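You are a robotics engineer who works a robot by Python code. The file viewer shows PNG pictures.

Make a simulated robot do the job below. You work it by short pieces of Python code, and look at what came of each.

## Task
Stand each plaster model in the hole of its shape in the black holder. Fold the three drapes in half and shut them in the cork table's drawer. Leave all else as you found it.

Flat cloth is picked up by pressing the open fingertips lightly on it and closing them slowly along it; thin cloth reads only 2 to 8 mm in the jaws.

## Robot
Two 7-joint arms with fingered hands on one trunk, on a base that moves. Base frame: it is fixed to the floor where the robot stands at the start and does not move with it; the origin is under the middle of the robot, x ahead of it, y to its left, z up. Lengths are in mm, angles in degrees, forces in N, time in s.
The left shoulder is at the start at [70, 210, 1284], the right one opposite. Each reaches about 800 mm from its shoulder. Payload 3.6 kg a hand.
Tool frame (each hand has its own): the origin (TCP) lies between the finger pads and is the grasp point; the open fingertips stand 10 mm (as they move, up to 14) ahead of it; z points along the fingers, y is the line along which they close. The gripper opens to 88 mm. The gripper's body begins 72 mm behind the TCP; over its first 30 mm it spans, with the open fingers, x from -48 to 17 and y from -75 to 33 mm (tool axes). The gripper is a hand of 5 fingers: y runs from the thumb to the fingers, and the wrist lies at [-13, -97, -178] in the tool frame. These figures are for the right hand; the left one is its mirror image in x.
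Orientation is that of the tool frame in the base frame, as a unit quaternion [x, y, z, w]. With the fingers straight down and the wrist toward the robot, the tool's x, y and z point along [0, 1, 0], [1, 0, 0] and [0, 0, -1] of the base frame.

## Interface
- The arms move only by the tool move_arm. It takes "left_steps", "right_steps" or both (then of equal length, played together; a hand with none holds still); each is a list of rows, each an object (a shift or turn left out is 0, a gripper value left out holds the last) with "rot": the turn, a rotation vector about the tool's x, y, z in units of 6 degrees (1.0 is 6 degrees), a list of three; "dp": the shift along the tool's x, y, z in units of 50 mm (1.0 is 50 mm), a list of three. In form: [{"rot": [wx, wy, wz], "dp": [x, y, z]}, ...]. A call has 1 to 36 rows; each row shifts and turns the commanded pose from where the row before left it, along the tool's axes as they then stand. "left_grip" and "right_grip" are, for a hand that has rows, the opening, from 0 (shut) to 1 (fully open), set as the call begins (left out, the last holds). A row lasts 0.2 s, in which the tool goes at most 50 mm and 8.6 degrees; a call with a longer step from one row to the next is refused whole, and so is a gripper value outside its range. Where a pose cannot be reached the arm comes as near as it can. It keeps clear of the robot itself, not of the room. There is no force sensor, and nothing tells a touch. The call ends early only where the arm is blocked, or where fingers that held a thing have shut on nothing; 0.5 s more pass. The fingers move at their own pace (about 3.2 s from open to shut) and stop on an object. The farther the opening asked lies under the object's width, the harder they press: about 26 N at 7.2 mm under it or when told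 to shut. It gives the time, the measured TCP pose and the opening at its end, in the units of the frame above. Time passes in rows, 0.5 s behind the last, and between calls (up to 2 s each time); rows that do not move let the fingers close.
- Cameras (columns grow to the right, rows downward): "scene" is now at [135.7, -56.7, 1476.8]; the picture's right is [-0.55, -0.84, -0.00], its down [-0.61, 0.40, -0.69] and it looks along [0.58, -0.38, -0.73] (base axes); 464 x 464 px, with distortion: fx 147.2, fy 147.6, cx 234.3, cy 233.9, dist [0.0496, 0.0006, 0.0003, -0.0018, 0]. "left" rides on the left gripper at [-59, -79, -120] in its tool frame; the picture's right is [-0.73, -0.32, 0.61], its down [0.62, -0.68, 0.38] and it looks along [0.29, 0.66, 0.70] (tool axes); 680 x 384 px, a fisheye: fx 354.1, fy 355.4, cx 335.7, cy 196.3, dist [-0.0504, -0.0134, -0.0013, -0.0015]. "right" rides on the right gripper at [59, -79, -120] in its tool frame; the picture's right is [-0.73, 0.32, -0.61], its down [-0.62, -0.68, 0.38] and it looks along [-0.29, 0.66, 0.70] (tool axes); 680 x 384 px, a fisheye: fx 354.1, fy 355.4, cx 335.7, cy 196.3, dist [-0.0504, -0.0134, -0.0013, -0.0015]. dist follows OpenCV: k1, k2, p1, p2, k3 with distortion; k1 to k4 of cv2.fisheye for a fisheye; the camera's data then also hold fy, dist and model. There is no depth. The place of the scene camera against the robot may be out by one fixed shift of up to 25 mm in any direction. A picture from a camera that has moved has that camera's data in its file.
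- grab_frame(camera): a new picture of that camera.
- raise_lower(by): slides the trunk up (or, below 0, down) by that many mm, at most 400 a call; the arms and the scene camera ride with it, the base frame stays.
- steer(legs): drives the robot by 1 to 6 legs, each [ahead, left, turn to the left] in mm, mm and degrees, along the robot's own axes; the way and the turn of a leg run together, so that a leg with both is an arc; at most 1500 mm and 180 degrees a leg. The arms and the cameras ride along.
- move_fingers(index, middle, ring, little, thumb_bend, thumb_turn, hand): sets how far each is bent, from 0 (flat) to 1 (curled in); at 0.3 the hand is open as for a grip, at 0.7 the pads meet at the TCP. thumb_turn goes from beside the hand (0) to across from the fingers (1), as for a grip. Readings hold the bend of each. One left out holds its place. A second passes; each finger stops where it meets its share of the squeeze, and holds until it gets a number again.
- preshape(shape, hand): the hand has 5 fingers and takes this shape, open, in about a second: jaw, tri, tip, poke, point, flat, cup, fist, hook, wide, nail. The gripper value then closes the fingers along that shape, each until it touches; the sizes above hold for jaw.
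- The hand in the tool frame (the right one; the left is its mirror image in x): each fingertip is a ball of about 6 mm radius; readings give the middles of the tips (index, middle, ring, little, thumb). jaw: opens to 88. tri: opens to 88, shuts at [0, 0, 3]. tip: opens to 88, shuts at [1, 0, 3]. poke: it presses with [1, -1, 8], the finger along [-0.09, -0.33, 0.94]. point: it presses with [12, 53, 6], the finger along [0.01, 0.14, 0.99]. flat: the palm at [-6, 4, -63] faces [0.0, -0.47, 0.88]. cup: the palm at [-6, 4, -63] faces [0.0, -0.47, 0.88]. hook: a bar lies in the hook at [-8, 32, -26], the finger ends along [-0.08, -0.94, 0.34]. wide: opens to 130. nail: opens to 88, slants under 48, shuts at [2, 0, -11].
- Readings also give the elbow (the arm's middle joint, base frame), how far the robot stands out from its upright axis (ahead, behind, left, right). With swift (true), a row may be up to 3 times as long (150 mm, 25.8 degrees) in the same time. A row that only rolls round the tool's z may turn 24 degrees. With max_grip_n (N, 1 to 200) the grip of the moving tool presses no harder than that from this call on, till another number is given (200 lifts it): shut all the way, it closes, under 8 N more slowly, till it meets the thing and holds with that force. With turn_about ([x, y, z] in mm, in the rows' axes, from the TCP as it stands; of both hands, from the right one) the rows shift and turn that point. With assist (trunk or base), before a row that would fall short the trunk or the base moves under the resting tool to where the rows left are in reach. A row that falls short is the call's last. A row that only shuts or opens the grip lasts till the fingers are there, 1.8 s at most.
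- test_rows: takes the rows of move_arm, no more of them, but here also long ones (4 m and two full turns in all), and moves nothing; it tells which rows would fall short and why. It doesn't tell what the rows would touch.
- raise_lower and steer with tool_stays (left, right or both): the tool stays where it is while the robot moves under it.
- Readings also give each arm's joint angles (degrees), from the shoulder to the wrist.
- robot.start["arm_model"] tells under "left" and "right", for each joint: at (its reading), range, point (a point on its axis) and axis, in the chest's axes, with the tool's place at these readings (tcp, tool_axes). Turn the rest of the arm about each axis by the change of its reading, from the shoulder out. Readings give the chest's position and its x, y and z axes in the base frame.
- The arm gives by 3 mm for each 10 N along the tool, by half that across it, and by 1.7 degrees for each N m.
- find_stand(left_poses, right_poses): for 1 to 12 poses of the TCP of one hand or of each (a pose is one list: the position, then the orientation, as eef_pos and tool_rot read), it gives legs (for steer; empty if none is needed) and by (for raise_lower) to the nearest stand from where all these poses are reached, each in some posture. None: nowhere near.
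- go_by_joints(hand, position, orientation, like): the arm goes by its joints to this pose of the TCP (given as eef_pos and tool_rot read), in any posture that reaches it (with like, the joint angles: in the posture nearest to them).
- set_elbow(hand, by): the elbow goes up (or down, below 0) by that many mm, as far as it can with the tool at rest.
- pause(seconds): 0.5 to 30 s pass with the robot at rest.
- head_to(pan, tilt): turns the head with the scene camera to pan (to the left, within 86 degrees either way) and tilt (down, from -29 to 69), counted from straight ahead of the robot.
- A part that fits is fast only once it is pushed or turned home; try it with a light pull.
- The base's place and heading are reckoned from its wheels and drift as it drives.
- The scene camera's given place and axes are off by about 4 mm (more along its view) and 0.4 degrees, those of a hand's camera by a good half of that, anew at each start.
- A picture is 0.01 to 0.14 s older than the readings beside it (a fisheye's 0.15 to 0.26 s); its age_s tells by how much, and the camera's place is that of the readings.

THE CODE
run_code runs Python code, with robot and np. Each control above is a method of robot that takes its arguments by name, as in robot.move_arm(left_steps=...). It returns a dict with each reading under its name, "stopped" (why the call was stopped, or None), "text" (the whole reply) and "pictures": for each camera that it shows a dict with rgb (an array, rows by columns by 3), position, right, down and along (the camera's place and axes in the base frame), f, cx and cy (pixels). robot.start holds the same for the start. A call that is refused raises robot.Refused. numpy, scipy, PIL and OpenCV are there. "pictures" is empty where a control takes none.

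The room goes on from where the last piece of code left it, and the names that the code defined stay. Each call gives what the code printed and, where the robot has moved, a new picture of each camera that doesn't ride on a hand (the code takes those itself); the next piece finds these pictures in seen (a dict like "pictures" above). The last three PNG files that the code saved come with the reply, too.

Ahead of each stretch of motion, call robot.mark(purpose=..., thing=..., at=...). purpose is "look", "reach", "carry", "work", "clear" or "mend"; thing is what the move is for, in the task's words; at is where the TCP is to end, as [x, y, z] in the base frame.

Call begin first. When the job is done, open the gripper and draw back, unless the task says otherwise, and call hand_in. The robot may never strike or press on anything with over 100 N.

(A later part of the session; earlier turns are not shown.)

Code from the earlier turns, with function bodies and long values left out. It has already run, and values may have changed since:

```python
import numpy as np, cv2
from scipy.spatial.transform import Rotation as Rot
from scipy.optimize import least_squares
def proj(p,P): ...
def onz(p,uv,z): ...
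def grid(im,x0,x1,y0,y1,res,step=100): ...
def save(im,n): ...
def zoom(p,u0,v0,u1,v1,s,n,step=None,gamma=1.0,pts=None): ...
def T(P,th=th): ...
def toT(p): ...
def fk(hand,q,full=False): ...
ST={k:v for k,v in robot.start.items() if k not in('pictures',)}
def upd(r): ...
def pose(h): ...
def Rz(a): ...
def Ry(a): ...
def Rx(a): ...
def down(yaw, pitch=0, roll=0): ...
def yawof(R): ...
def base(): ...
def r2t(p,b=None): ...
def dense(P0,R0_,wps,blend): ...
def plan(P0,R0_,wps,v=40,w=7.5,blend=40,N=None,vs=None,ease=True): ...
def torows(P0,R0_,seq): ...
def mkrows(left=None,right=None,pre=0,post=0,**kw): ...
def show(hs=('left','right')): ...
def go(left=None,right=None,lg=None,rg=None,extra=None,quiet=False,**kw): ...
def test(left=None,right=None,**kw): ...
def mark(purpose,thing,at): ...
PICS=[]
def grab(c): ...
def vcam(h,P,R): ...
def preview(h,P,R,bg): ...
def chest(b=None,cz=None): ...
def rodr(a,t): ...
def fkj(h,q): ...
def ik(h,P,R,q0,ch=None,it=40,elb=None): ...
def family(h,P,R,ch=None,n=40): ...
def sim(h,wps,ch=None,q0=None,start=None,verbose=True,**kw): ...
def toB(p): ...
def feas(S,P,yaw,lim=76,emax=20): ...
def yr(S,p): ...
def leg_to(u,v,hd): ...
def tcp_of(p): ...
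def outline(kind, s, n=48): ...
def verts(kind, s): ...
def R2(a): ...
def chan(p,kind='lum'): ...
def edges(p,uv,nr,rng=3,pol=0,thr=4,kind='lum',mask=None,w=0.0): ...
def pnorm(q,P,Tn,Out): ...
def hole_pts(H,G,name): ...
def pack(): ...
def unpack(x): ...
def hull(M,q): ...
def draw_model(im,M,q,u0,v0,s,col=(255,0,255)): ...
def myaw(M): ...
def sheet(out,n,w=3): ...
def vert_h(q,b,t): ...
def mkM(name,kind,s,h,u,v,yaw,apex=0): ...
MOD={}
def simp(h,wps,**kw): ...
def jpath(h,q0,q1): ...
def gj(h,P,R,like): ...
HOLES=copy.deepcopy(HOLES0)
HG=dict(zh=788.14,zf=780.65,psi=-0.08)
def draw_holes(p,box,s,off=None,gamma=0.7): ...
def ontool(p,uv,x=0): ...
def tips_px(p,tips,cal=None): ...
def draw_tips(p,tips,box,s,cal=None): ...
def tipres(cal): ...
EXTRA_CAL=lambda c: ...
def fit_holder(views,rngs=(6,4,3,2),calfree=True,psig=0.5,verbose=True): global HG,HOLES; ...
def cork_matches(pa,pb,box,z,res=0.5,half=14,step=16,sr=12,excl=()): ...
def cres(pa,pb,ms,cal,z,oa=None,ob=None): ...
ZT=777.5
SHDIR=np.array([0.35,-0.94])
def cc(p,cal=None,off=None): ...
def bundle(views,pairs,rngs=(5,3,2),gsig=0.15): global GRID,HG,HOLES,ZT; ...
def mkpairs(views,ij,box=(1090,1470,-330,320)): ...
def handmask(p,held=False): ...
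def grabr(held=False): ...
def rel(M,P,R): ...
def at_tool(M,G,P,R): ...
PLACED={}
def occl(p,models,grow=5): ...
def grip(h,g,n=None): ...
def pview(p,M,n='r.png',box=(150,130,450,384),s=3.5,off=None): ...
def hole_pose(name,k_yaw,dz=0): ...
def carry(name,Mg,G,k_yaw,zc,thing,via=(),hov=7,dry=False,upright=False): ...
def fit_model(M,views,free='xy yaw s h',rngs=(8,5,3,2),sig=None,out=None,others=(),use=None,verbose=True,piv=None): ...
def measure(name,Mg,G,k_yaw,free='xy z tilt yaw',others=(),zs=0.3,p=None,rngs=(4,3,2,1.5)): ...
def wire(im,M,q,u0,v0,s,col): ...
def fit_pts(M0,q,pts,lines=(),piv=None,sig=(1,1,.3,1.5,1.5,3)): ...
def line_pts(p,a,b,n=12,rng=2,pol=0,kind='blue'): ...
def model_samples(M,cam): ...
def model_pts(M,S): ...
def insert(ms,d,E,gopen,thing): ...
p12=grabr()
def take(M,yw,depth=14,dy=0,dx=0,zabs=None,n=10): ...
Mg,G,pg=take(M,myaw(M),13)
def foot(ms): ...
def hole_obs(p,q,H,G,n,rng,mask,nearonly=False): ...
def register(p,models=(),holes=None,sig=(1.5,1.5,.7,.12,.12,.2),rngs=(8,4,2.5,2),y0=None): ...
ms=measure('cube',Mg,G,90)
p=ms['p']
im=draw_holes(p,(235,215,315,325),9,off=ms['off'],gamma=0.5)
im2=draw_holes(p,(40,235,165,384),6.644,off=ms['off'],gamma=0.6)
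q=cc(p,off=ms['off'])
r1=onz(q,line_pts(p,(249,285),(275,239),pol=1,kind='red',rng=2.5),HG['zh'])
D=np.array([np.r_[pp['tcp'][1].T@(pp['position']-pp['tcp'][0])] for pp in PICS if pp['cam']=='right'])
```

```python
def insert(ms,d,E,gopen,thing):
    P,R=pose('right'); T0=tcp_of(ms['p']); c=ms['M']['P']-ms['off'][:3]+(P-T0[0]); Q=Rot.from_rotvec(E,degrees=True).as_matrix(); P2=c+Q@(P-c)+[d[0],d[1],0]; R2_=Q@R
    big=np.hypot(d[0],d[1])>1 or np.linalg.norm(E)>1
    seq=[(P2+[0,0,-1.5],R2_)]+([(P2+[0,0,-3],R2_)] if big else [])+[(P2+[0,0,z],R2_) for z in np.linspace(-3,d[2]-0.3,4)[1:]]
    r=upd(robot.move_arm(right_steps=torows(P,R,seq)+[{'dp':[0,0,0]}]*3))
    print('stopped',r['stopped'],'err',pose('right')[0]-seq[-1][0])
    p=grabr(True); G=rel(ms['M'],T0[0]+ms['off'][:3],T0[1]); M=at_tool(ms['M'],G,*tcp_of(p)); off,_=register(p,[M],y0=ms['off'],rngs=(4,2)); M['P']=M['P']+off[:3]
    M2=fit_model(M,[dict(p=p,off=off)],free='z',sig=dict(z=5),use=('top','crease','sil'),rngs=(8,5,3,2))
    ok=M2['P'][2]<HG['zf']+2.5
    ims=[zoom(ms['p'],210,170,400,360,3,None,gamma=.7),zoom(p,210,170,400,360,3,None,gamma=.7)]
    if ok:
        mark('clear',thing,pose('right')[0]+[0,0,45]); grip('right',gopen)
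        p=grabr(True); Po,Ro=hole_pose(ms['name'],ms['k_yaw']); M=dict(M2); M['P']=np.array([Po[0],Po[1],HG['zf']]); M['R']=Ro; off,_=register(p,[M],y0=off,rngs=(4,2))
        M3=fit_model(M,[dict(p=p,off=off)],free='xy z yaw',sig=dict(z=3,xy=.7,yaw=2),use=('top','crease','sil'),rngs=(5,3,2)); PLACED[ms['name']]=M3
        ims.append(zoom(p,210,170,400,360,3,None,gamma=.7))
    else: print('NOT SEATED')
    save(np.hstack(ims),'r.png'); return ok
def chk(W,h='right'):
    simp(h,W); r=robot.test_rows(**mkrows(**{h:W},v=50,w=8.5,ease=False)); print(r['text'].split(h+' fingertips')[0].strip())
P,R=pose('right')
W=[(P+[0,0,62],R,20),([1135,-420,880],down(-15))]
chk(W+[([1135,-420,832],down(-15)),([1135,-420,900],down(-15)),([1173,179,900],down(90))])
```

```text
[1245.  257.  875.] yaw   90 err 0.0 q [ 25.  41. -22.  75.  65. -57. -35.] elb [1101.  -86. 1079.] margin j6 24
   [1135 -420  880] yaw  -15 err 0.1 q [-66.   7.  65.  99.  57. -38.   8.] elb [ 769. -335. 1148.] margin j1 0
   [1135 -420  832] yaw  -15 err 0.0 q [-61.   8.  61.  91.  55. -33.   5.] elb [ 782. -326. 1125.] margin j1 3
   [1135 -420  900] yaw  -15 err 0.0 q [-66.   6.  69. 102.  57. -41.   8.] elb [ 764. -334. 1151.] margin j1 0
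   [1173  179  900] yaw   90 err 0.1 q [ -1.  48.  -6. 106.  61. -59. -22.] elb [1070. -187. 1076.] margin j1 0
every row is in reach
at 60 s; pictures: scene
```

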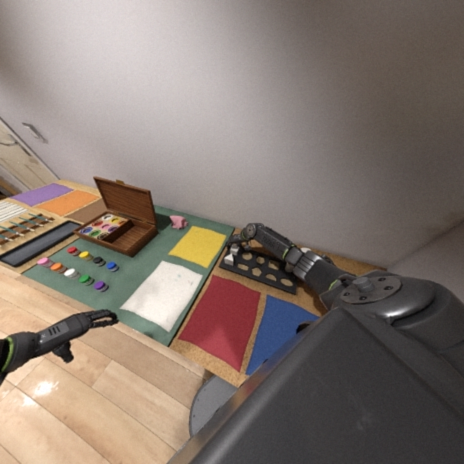

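```python
mark('reach','flat block plaster model',[1133,-421,834])
go(right=[(P+[0,0,62],R,20),([1130,-418,880],down(-15))],vs=[22,42],rg=0.86,post=4)
p13=grabr(); zoom(p13,0,0,680,384,2,'r.png'); show(['right'])
```

```text
right err [-0.6  0.1 -2.7] ang 0.31 grip 76.8 t 65.2
right [1129.4 -417.9  877.3] yaw -14.8 z [-0.002, 0.004, -1.0] grip 76.8 elbow [ 763.6 -299.9 1099. ] q [-54.3, 1.5, 75.3, 99.8, 54.3, -48.2, -2.9]
t 65.2 base [660.8 -17.9  55.3] chest z 1283.5 out [480.0, 270.0, 540.0, 680.0]
at 65 s; pictures: scene, r.png
```

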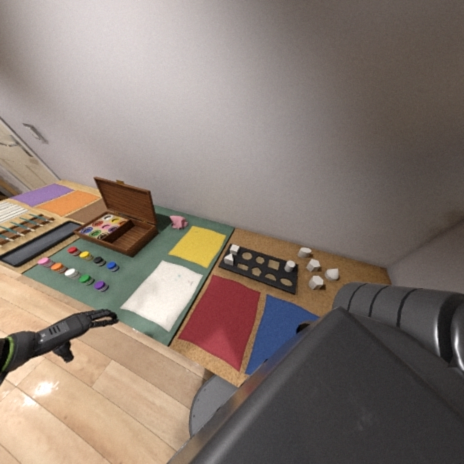

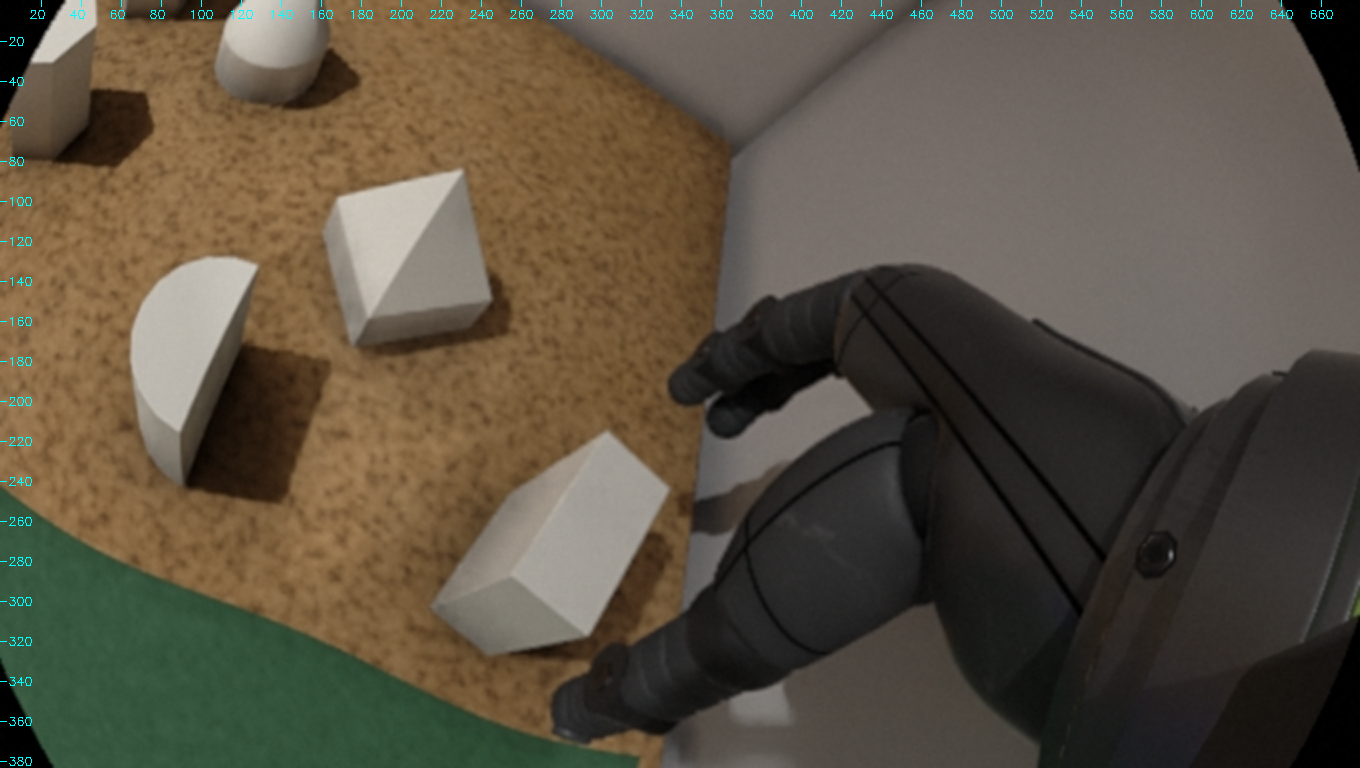

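```python
q=cc(p13); o=[]
B,hh=vert_h(q,(215,303),(255.5,287)); T_=onz(q,[(255.5,287),(303.5,215),(334,243.5),(294,317.5)],ZT+hh); print(hh,T_)
d=T_[1]-T_[0]; ya=np.degrees(np.arctan2(d[1],d[0]))
MOD['rect']=fit_model(mkM('rect','rect',[13,27],hh,*T_.mean(0)[:2],ya-90),[p13],out=o,rngs=(5,3,2))
B,hh=vert_h(q,(177,173),(183,157.5)); T_=onz(q,[(183,157.5),(168,98),(245.5,149.5)],ZT+hh); print(hh,T_)
d=T_[1]-T_[0]; ya=np.degrees(np.arctan2(d[1],d[0])); c=(T_[1]+T_[2])/2
MOD['pyr']=fit_model(mkM('pyr','sq',[25],hh,*c[:2],ya,apex=70-hh),[p13],free='xy yaw s h apex',out=o,rngs=(8,5,3,2))
B,hh=vert_h(q,(92,244),(89.5,214.5)); T_=onz(q,[(89.5,214.5),(128.5,131.5)],ZT+hh); print(hh,T_)
d=T_[1]-T_[0]; ya=np.degrees(np.arctan2(d[1],d[0])); c=T_.mean(0)
MOD['semi']=fit_model(mkM('semi','semi',[26.5,0],hh,*c[:2],ya+90),[p13],out=o,rngs=(6,4,3,2))
MOD['cone']=fit_model(mkM('cone','circ',[25.7],24,1297,-243,0,apex=48),[p13,p12],free='xy s h apex',out=o,rngs=(10,6,4,3,2),others=[MOD['hex']])
sheet(o,'a.png')
print('wall',onz(q,[(364,85),(355,170),(343,260),(332,370)],ZT))
```

```text
63.78382932949103 [[1120.2 -399.3  842.5]
 [1170.9 -417.7  842.5]
 [1162.3 -441.3  842.5]
 [1111.7 -423.6  842.5]]
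rect P [1140.7, -419.9, 778.8] yaw -109.7 tilt [0.0, 0.0] s [12.98, 26.89] h 64.8 ap 0.0 n 95 med px 0.09 bad 8 sd [0.17, 0.18, 0.27, 0.08, 0.12, 0.36]
21.367416903452636 [[1195.7 -343.3  800.1]
 [1233.7 -312.7  800.1]
 [1226.4 -382.2  800.1]]
pyr P [1229.7, -347.6, 778.8] yaw 39.5 tilt [0.0, 0.0] s [24.74] h 21.5 ap 45.7 n 102 med px 0.12 bad 0 sd [0.27, 0.08, 0.23, 0.11, 0.36, 0.62]
52.727342406964 [[1121.7 -309.1  831.5]
 [1173.7 -306.7  831.5]]
semi P [1148.7, -307.9, 778.8] yaw 92.2 tilt [0.0, 0.0] s [26.49, 0.0] h 49.7 ap 0.0 n 87 med px 0.14 bad 4 sd [0.39, 0.13, 0.29, 0.2, 0.85]
cone P [1299.3, -241.7, 778.8] yaw 0.0 tilt [0.0, 0.0] s [26.12] h 21.0 ap 50.6 n 104 med px 0.21 bad 6 sd [0.22, 0.11, 0.11, 0.25, 0.75]
wall [[1422.9 -494.5  778.8]
 [1286.3 -495.8  778.8]
 [1189.7 -495.   778.8]
 [1097.  -498.7  778.8]]
at 65 s; pictures: a.png
```

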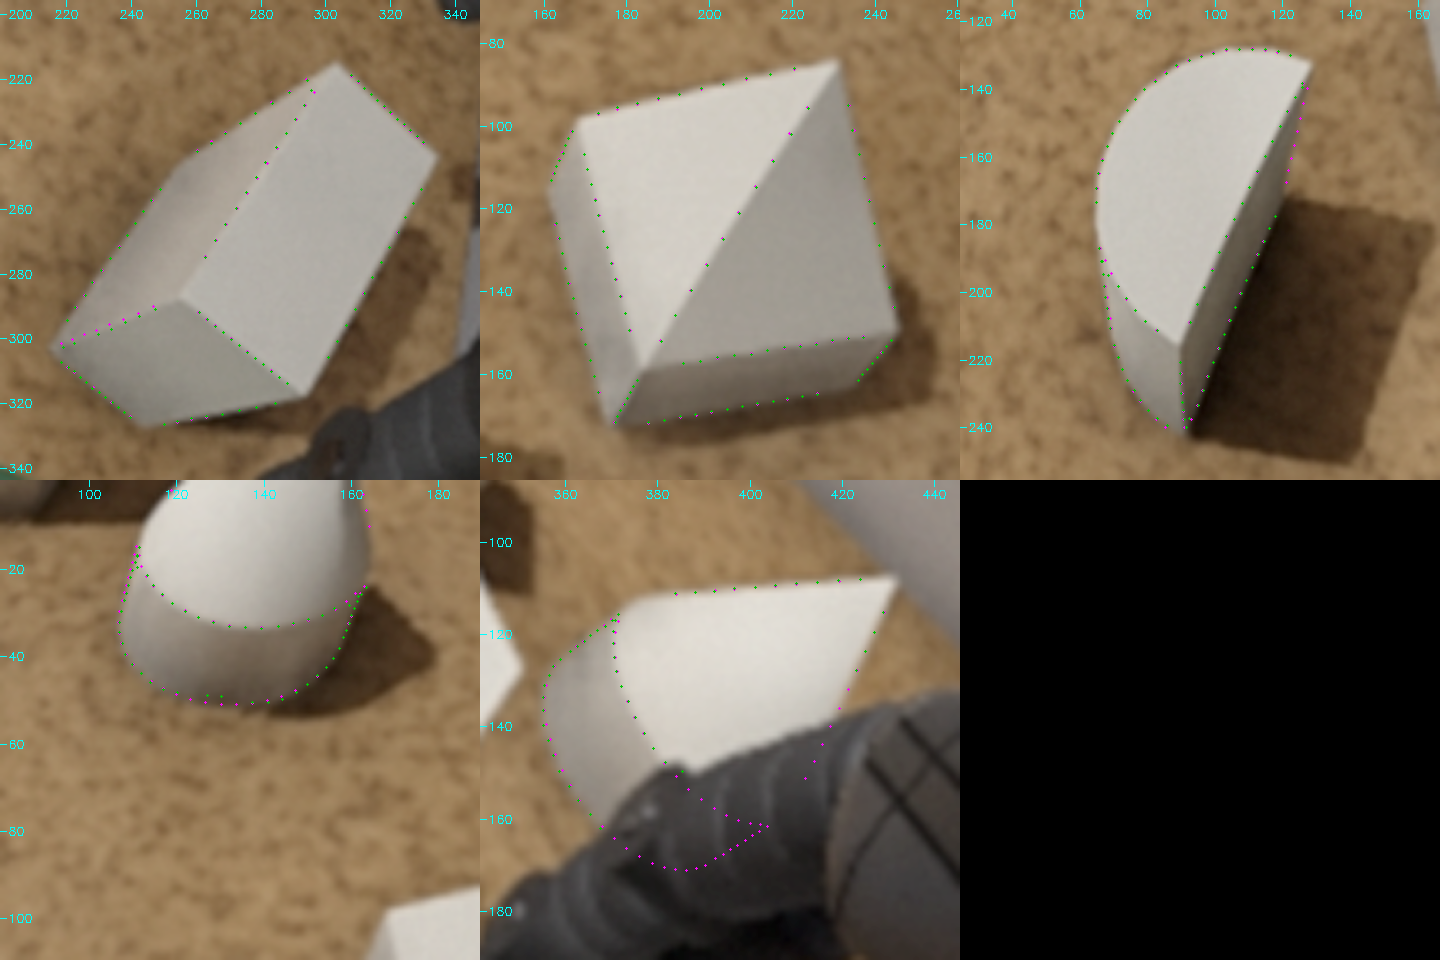

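```python
M=MOD['rect']
Mg,G,pg=take(M,myaw(M)+90,13,dy=-0.5)
assert 42<ST['right_grip_width']<56 and abs(G[0][0])<3
carry('rect',Mg,G,0,842,'flat block plaster model',dry=True)
```

```text
right err [0.5 0.6 0.2] ang 0.24 grip 76.8 t 66.4
right width 49.8 tips [[6.6, 29.0, 3.9], [-6.8, 28.9, 3.6], [-0.8, -33.2, 3.3]] t 68.4
rect P [1140.6, -420.7, 779.0] yaw -109.7 tilt [-0.1, 0.2] s [12.98, 26.89] h 64.8 ap 0.0 n 65 med px 0.23 bad 14 sd [0.14, 0.16, 0.27, 0.17, 0.28, 0.23]
in hand [-1.9 -0.8 51.9]
   [1141. -419.  894.] yaw  -20 err 0.0 q [-53.   3.  77. 102.  47. -53.   6.] elb [ 771. -300. 1093.] margin j1 13
   [1171.  180.  894.] yaw   90 err 0.0 q [ -2.  36.   2. 104.  55. -69. -30.] elb [1034. -165. 1037.] margin j6 12
   [1171.  180.  854.] yaw   90 err 0.0 q [ -2.  34.   0.  98.  54. -64. -34.] elb [1023. -161. 1029.] margin j6 15
rows 19
every row is in reach
right fingertips at the last pose, as now bent (base frame): [[1166.0, -202.0, 850.0], [1179.0, -207.0, 850.0], [1180.0, -244.0, 905.0], [1188.0, -248.0, 910.0], [1151.0, -263.0, 851.0]]
at 68 s; pictures: scene, a.png
```

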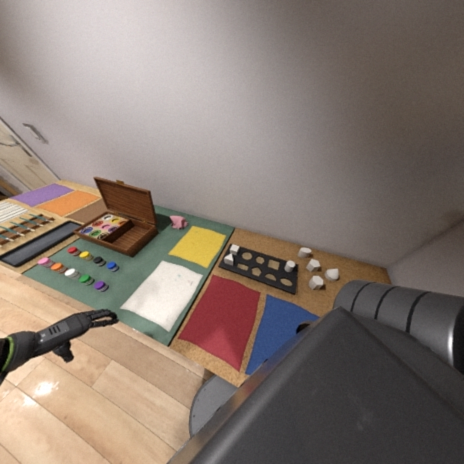

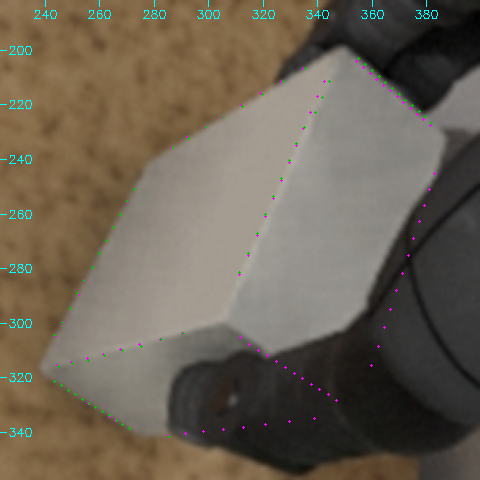

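```python
Mg=fit_model(Mg,[pg],free='xy z tilt yaw h',sig=dict(z=0.3,tilt=0.3,xy=2,yaw=3,h=2),rngs=(3,2)); G=rel(Mg,*tcp_of(pg))
def carry(name,Mg,G,k_yaw,zc,thing,via=(),hov=7,dry=False,upright=False):
    Po,Ro=hole_pose(name,k_yaw,hov); Rt=Ro@G[1].T
    if not upright: Rt=down(yawof(Rt))
    Pt=Po-Rt@G[0]; P,R=pose('right'); zt=zc+G[0][2]
    W=[([P[0],P[1],zt],R,min(20,(zt-P[2])*0.4))]+list(via)+[([Pt[0],Pt[1],zt],Rt,min(15,(zt-Pt[2])*0.5)),(Pt,Rt)]
    if dry: chk(W); return
    mark('carry',thing,Pt-[0,0,hov+7])
    go(right=W,vs=[24]+[38]*(len(via)+1)+[15],post=4)
carry('rect',Mg,G,0,842,'flat block plaster model',hov=8)
ms=measure('rect',Mg,G,0); foot(ms)
```

```text
rect P [1140.5, -420.7, 779.1] yaw -109.8 tilt [-0.3, 0.6] s [12.98, 26.89] h 65.7 ap 0.0 n 65 med px 0.29 bad 3 sd [0.13, 0.16, 0.29, 0.19, 0.23, 0.25, 0.31]
right err [-0.1 -0.2 -0. ] ang 0.54 grip 47.7 t 74.5
register [2.81, -0.0, -0.21, 0.0, 0.02, 0.02] n {'cone': 13, 'rect': 12, 'pent': 5} rms 0.13 sd [0.18, 0.34, 0.44]
rect P [1174.4, 176.7, 802.3] yaw 1.0 tilt [0.6, 0.6] s [12.98, 26.89] h 65.7 ap 0.0 n 64 med px 0.10 bad 0 sd [0.12, 0.24, 0.23, 0.29, 0.13, 0.19]
slip [-0.82, -0.96, 0.02] to go [-1.11, 2.4, -14.68] turn [0.6, -0.63, -0.61]
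foot only: to go [-1.12, 2.43] turn -0.59
at 74 s; pictures: scene, r.png
```

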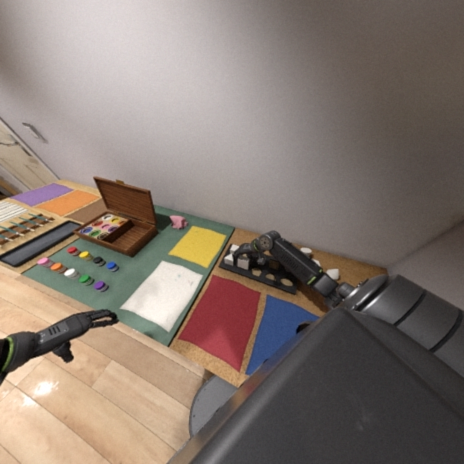

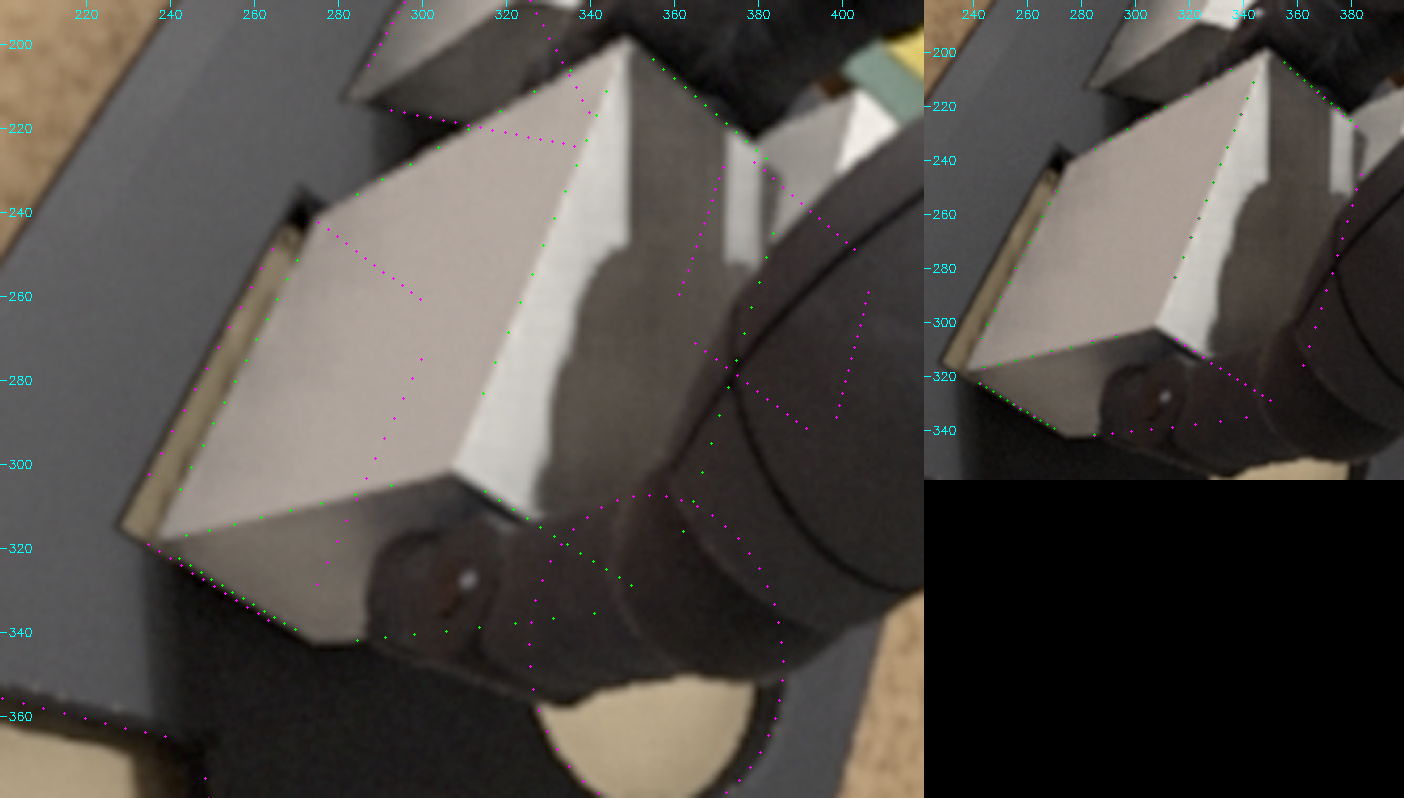

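```python
upd(robot.pause(seconds=0.5))
ms=measure('rect',Mg,G,0); foot(ms)
```

```text
register [1.82, -0.76, -0.08, -0.01, -0.0, 0.06] n {'cone': 13, 'rect': 9, 'pent': 5} rms 0.12 sd [0.19, 0.35, 0.44]
rect P [1172.1, 175.9, 802.4] yaw -0.9 tilt [1.0, 0.4] s [12.98, 26.89] h 65.7 ap 0.0 n 64 med px 0.12 bad 0 sd [0.12, 0.25, 0.23, 0.31, 0.13, 0.19]
slip [-2.11, -0.93, 0.01] to go [1.19, 3.25, -14.78] turn [0.42, -1.03, 1.29]
foot only: to go [1.2, 3.28] turn 1.38
at 75 s; pictures: scene, r.png
```

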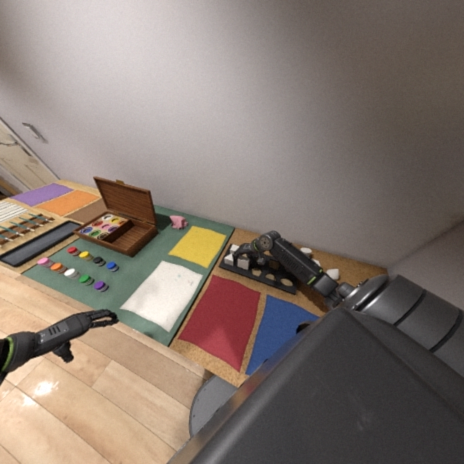

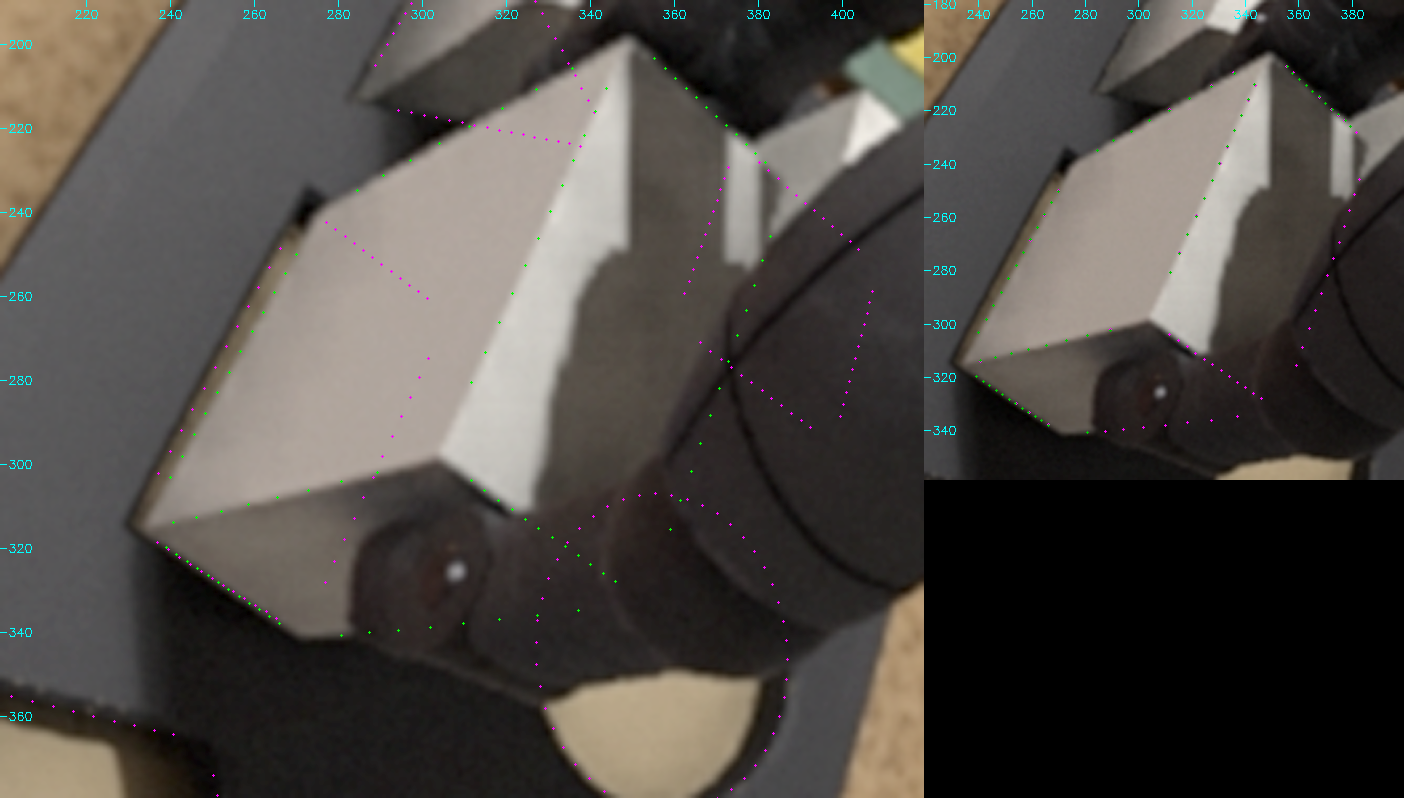

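```python
for i in range(3):
    upd(robot.pause(seconds=0.5)); print(ST['t'],ST['right_grip_width'],[ST['right_fingertips'][k] for k in(0,1,4)],ST['right_bend'],pose('right')[0])
    ms=measure('rect',Mg,G,0,rngs=(6,4,3,2))
```

```text
75.5 47.7 [[7.6, 27.9, 3.4], [-6.8, 28.1, 4.4], [1.0, -32.8, 2.9]] [0.5, 0.49, 1.0, 1.0, 0.47, 0.99] [1171.2  179.6  854.6]
register [1.83, -0.77, -0.09, -0.01, -0.0, 0.04] n {'cone': 13, 'rect': 12, 'pent': 5} rms 0.14 sd [0.19, 0.35, 0.44]
rect P [1172.3, 175.9, 802.4] yaw -0.6 tilt [1.1, 0.3] s [12.98, 26.89] h 65.7 ap 0.0 n 64 med px 0.08 bad 0 sd [0.12, 0.25, 0.23, 0.3, 0.13, 0.19]
slip [-1.89, -0.85, -0.0] to go [0.95, 3.18, -14.76] turn [0.3, -1.09, 1.0]
76.0 47.7 [[7.6, 27.9, 3.4], [-6.8, 28.1, 4.4], [1.0, -32.8, 2.9]] [0.5, 0.49, 1.0, 1.0, 0.47, 0.99] [1171.2  179.6  854.6]
register [1.85, -0.72, -0.15, -0.01, 0.01, 0.04] n {'cone': 13, 'rect': 12, 'pent': 5} rms 0.13 sd [0.18, 0.35, 0.44]
rect P [1172.4, 176.0, 802.3] yaw -0.5 tilt [1.1, 0.3] s [12.98, 26.89] h 65.7 ap 0.0 n 64 med px 0.09 bad 0 sd [0.12, 0.25, 0.23, 0.3, 0.13, 0.19]
slip [-1.83, -0.87, 0.0] to go [0.87, 3.14, -14.71] turn [0.35, -1.1, 0.9]
76.5 47.7 [[7.6, 27.9, 3.4], [-6.8, 28.1, 4.4], [1.0, -32.8, 2.9]] [0.5, 0.49, 1.0, 1.0, 0.47, 0.99] [1171.2  179.6  854.6]
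register [1.85, -0.72, -0.14, -0.01, 0.01, 0.04] n {'cone': 13, 'rect': 12, 'pent': 5} rms 0.13 sd [0.18, 0.34, 0.44]
rect P [1172.4, 176.0, 802.3] yaw -0.5 tilt [1.1, 0.3] s [12.98, 26.89] h 65.7 ap 0.0 n 64 med px 0.10 bad 0 sd [0.12, 0.25, 0.23, 0.3, 0.13, 0.19]
slip [-1.83, -0.85, -0.0] to go [0.86, 3.13, -14.7] turn [0.32, -1.09, 0.91]
at 76 s; pictures: scene, r.png
```

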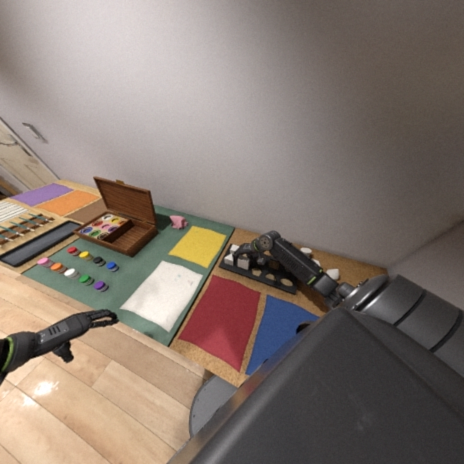

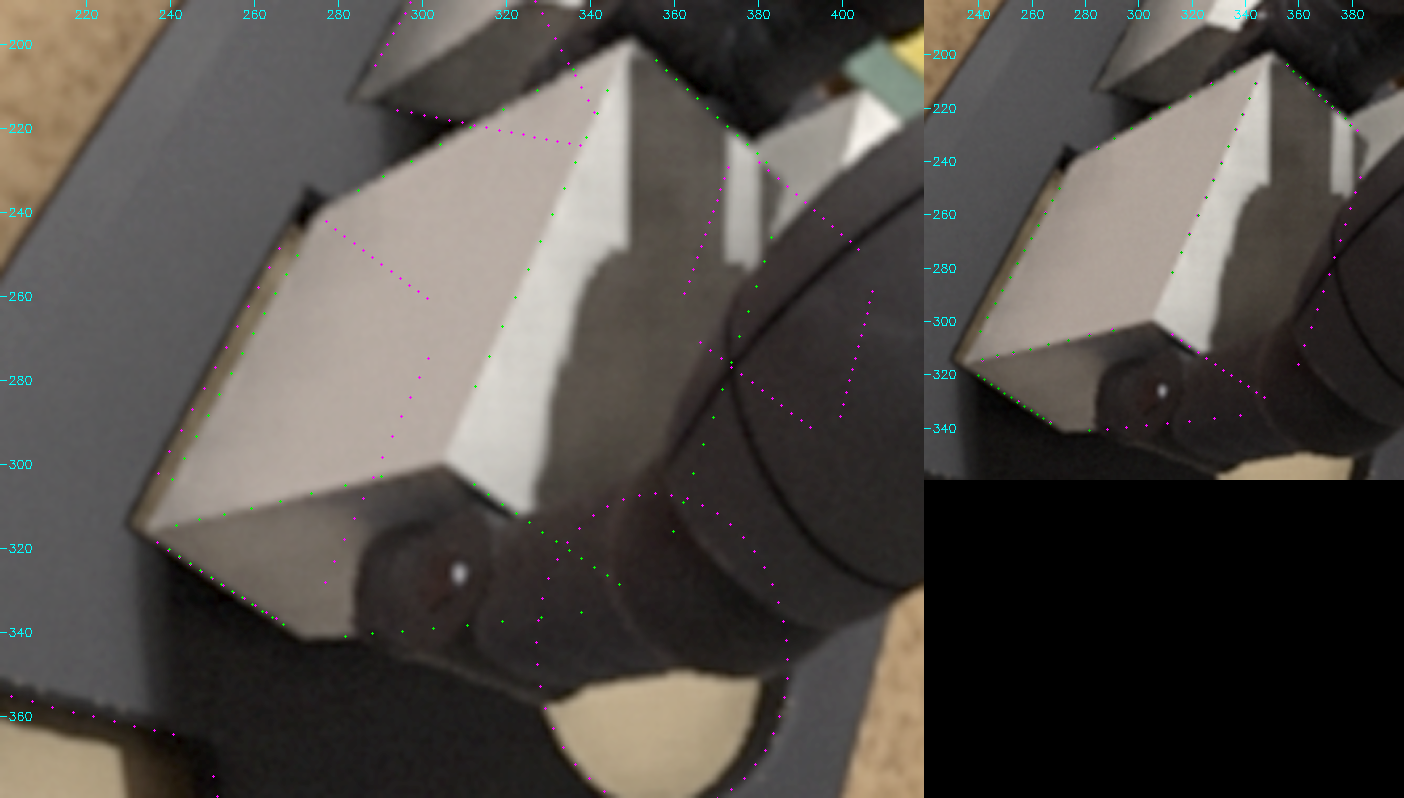

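```python
insert(ms,ms['d'],[0,0,ms['E'][2]],0.74,'flat block plaster model')
```

```text
stopped None err [-0.1  0.2  0.7]
register [2.2, -0.66, -0.5, -0.01, 0.03, 0.11] n {'cone': 10, 'pent': 4} rms 0.15 sd [0.34, 0.43, 0.48]
rect P [1173.5, 179.2, 788.9] yaw 0.7 tilt [1.2, 0.4] s [12.98, 26.89] h 65.7 ap 0.0 n 41 med px 0.64 bad 15 sd [0.19]
right width 65.4 tips [[8.1, 38.9, 3.0], [-7.3, 37.9, 2.9], [0.4, -40.3, 2.9]] t 80.1
register [1.85, -0.94, -0.16, -0.01, 0.01, 0.05] n {'cone': 9, 'pent': 4} rms 0.15 sd [0.33, 0.44, 0.47]
rect P [1173.9, 178.6, 786.9] yaw 1.5 tilt [0.0, 0.0] s [12.98, 26.89] h 65.7 ap 0.0 n 42 med px 0.14 bad 0 sd [0.2, 0.32, 0.42, 0.24]
at 80 s; pictures: scene, r.png
```

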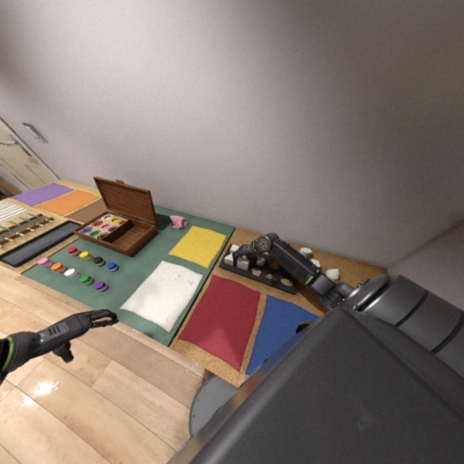

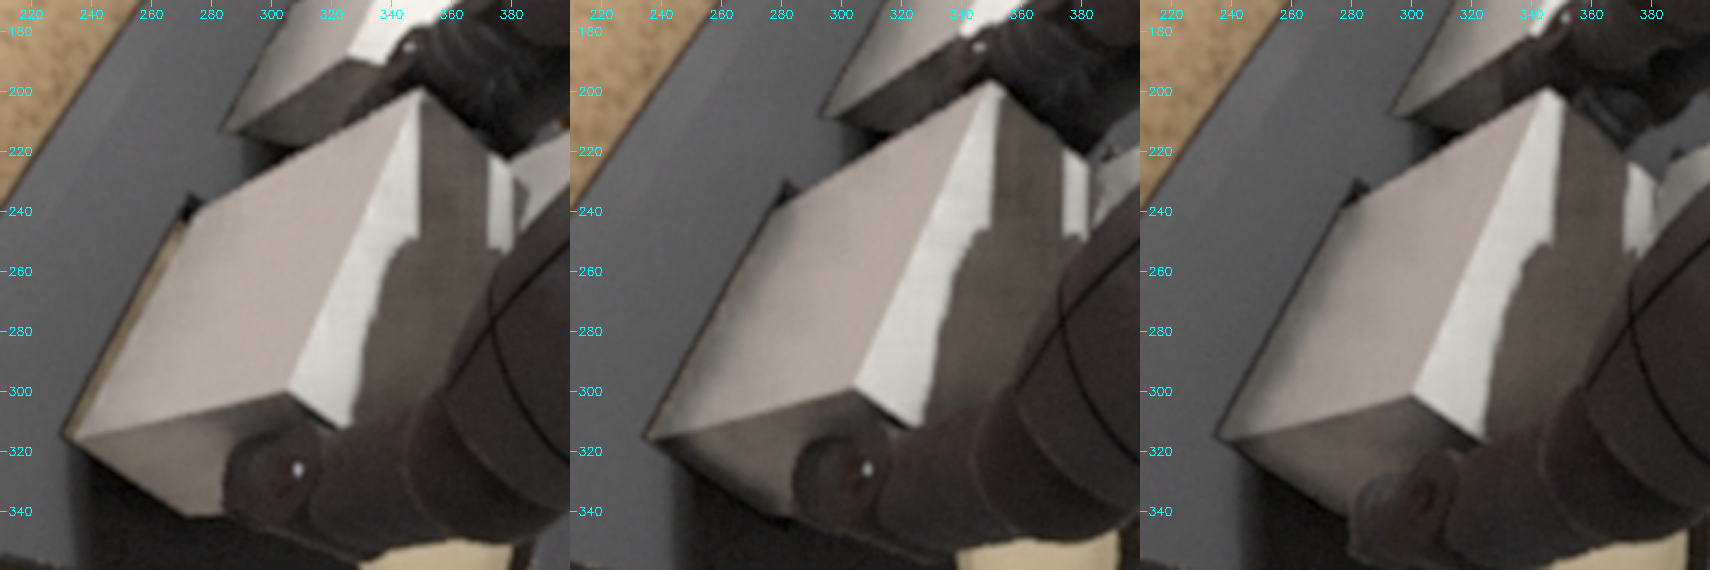

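```python
def settle(): upd(robot.pause(seconds=0.5))
P,R=pose('right'); M=MOD['cone']; Rg=down(45); Pc=M['P']+Rg@np.array([0,-3,0])
W=[(P+[0,0,45],R,15),([Pc[0],Pc[1],878],Rg,12),([Pc[0],Pc[1],840],Rg)]
chk(W+[([Pc[0],Pc[1],798],Rg),([Pc[0],Pc[1],880],Rg),([1247,180,880],Rg),([1247,180,807],Rg)])
mark('reach','cone plaster model',[Pc[0],Pc[1],798])
go(right=W,vs=[22,42,18],rg=0.86,post=1); settle()
p14=grabr(); o=[]
MOD['cone']=fit_model(M,[p14],free='xy s h apex',out=o,rngs=(5,3,2))
fit_model(MOD['pent'],[p14],out=o,rngs=(5,3,2))
sheet(o,'a.png'); zoom(p14,0,0,680,384,2,'r.png')
```

```text
[1172.  183.  885.] yaw   91 err 0.0 q [ -1.  38.  -1. 103.  56. -66. -30.] elb [1041. -167. 1043.] margin j6 15
   [1297. -244.  878.] yaw   45 err 0.0 q [-44.  36.  58.  80.  83. -57. -51.] elb [ 949. -317. 1106.] margin j6 16
   [1297. -244.  840.] yaw   45 err 0.0 q [-40.  36.  54.  73.  84. -54. -57.] elb [ 955. -304. 1092.] margin j1 26
   [1297. -244.  798.] yaw   45 err 0.0 q [-34.  35.  50.  64.  85. -52. -64.] elb [ 965. -286. 1077.] margin j6 28
   [1297. -244.  880.] yaw   45 err 0.0 q [-45.  36.  58.  80.  84. -57. -51.] elb [ 949. -319. 1108.] margin j1 21
   [1247  180  880] yaw   45 err 0.0 q [  2.  30.   3. 100.  22. -66.  14.] elb [1021. -136. 1021.] margin j6 15
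   [1247  180  807] yaw   45 err 0.0 q [  2.  27.   0.  88.  20. -53.  11.] elb [1006. -126. 1011.] margin j6 18
every row is in reach
right err [ 0.3 -0.7 -0.5] ang 0.20 grip 76.2 t 83.8
cone P [1298.3, -241.1, 778.8] yaw 0.0 tilt [0.0, 0.0] s [26.04] h 21.7 ap 49.4 n 65 med px 0.15 bad 3 sd [0.28, 0.08, 0.13, 0.47, 0.58]
pent P [1308.7, -153.2, 778.8] yaw 105.4 tilt [0.0, 0.0] s [20.92] h 47.7 ap 0.0 n 68 med px 0.11 bad 5 sd [0.4, 0.34, 0.34, 0.13, 0.46]
at 84 s; pictures: scene, a.png, r.png
```

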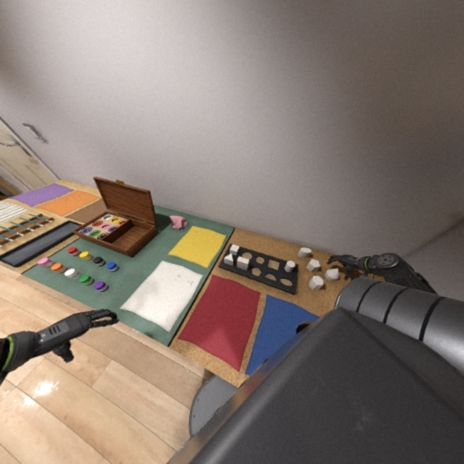

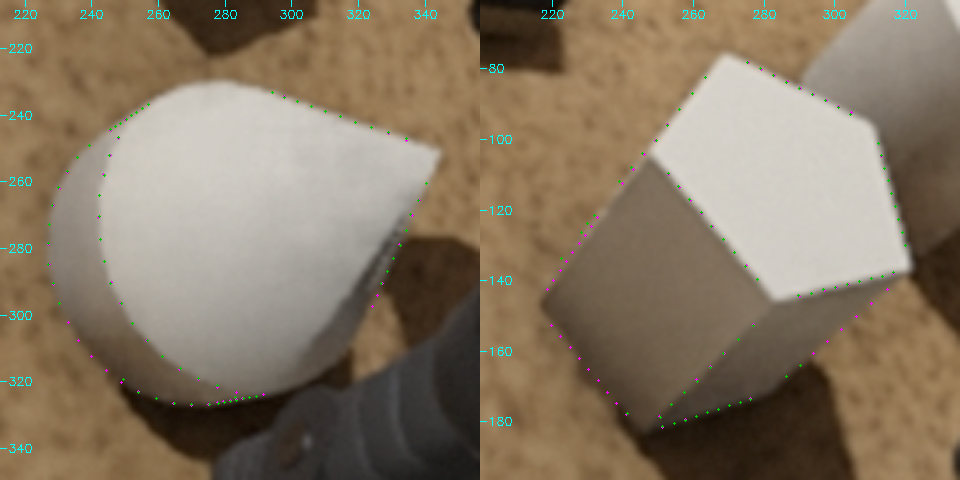

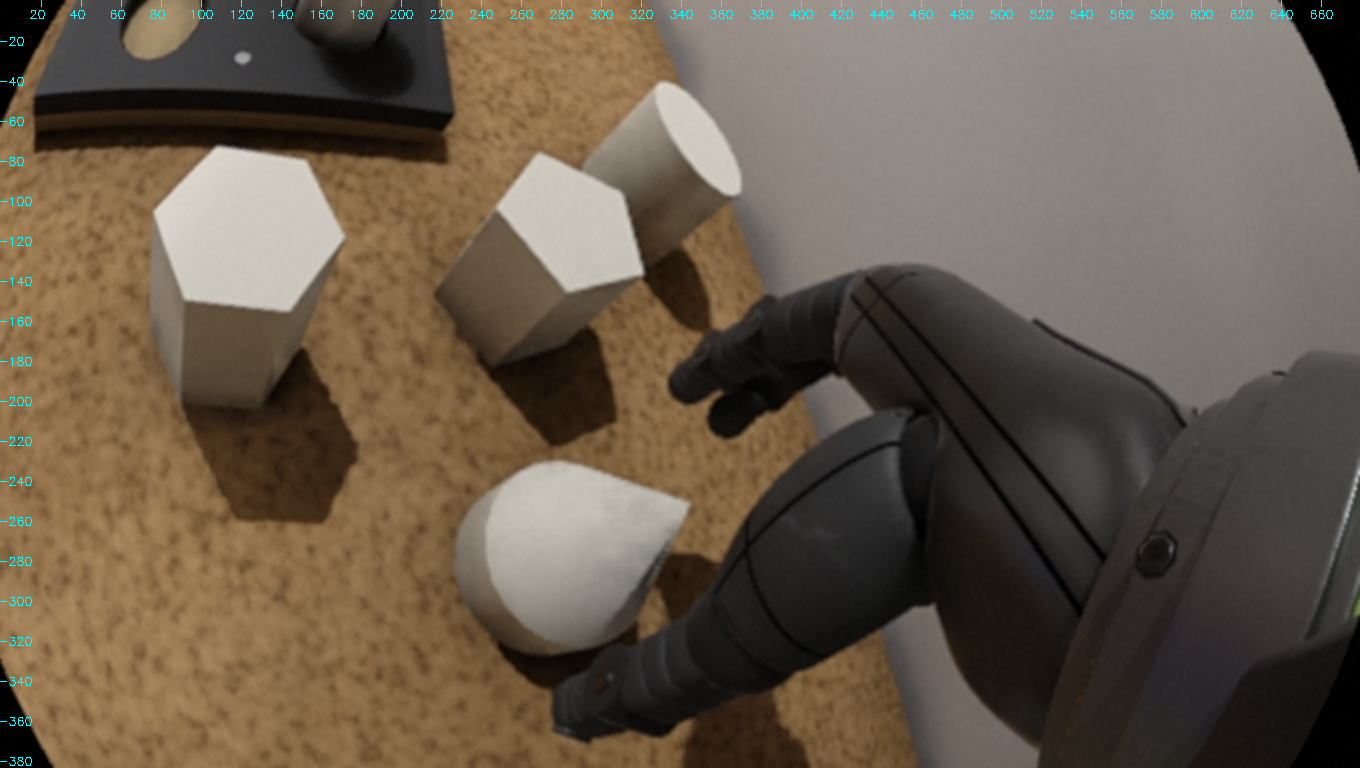

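```python
M=MOD['cone']; Pg=M['P']+Rg@np.array([0,-2.5,0])+[0,0,19.5]
go(right=[(Pg,Rg)],v=14,post=2)
p=grabr(); o=[]
m=fit_model(M,[p],free='xy tilt',sig=dict(tilt=1),out=o,rngs=(5,3,2)); moved=np.linalg.norm(m['P']-M['P']); print('moved',moved)
if moved<2.5:
    grip('right',0,10); pg=grabr(True)
    Mg=fit_model(M,[pg],free='xy z tilt',sig=dict(z=0.3,tilt=0.5,xy=2),out=o,rngs=(6,4,3,2)); G=rel(Mg,*tcp_of(pg)); print('in hand',G[0])
sheet(o,'a.png')
```

```text
right err [-0.1  0.3 -0.2] ang 0.30 grip 76.2 t 85.6
cone P [1297.2, -241.0, 778.8] yaw -0.0 tilt [-0.5, -0.1] s [26.04] h 21.7 ap 49.4 n 38 med px 0.16 bad 5 sd [0.22, 0.17, 0.37, 0.4]
moved 1.0996272544742747
right width 44.7 tips [[6.9, 28.0, 3.1], [-7.9, 26.9, 3.2], [0.3, -31.3, 2.9]] t 87.9
cone P [1296.5, -242.9, 778.7] yaw 0.0 tilt [-0.1, 0.0] s [26.04] h 21.7 ap 49.4 n 39 med px 0.18 bad 1 sd [0.26, 0.16, 0.29, 0.25, 0.34]
in hand [-0.3  0.3 19. ]
at 88 s; pictures: scene, a.png
```

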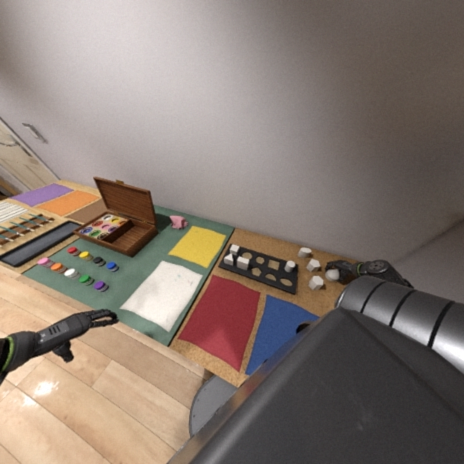

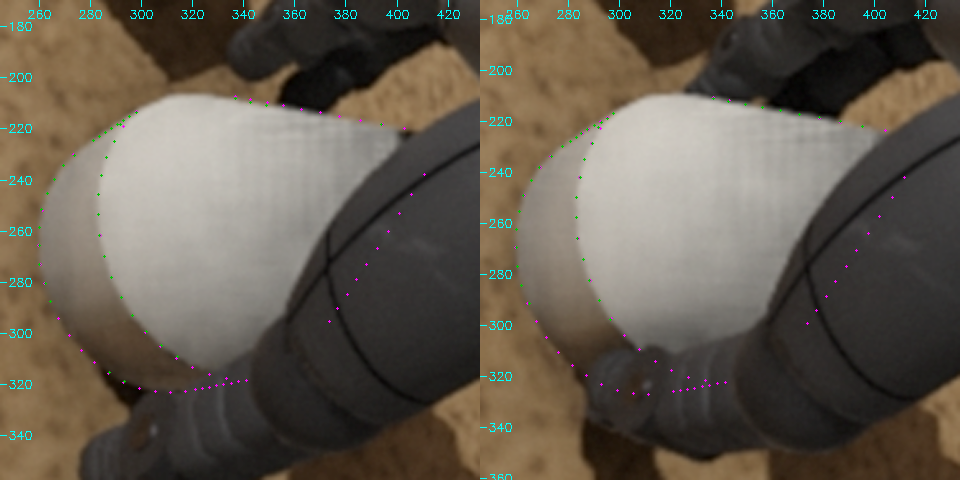

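```python
def carry(name,Mg,G,k_yaw,zc,thing,via=(),hov=7,dry=False,yaw=None):
    Po,Ro=hole_pose(name,k_yaw,hov); Rt=down(yawof(Ro@G[1].T) if yaw is None else yaw)
    Pt=Po-Rt@G[0]; P,R=pose('right'); zt=zc+G[0][2]
    W=[([P[0],P[1],zt],R,min(20,(zt-P[2])*0.3))]+list(via)+[([Pt[0],Pt[1],zt],Rt,min(15,(zt-Pt[2])*0.5)),(Pt,Rt)]
    if dry: chk(W); return
    mark('carry',thing,Pt-[0,0,hov+7])
    go(right=W,vs=[24]+[38]*(len(via)+1)+[15],post=2); settle()
carry('cone',Mg,G,0,857,'cone plaster model',yaw=45)
ms=measure('cone',Mg,G,0,rngs=(6,4,3,2)); foot(ms); print(ST['right_grip_width'])
```

```text
right err [-1.4  0.3  1. ] ang 0.36 grip 44.4 t 92.2
register [0.82, -0.82, 0.06, -0.0, -0.0, -0.0] n {'cone': 4} rms 0.12 sd [0.55, 0.87, 0.68]
cone P [1245.5, 178.6, 802.9] yaw 0.5 tilt [0.2, 0.5] s [26.04] h 21.7 ap 49.4 n 43 med px 0.20 bad 2 sd [0.19, 0.11, 0.28, 0.32, 0.4]
slip [-0.21, -0.42, 0.03] to go [1.31, 1.11, -15.24] turn [0.47, -0.23, 0.0]
foot only: to go [1.29, 1.19] turn -0.02
44.4
at 93 s; pictures: scene, r.png
```

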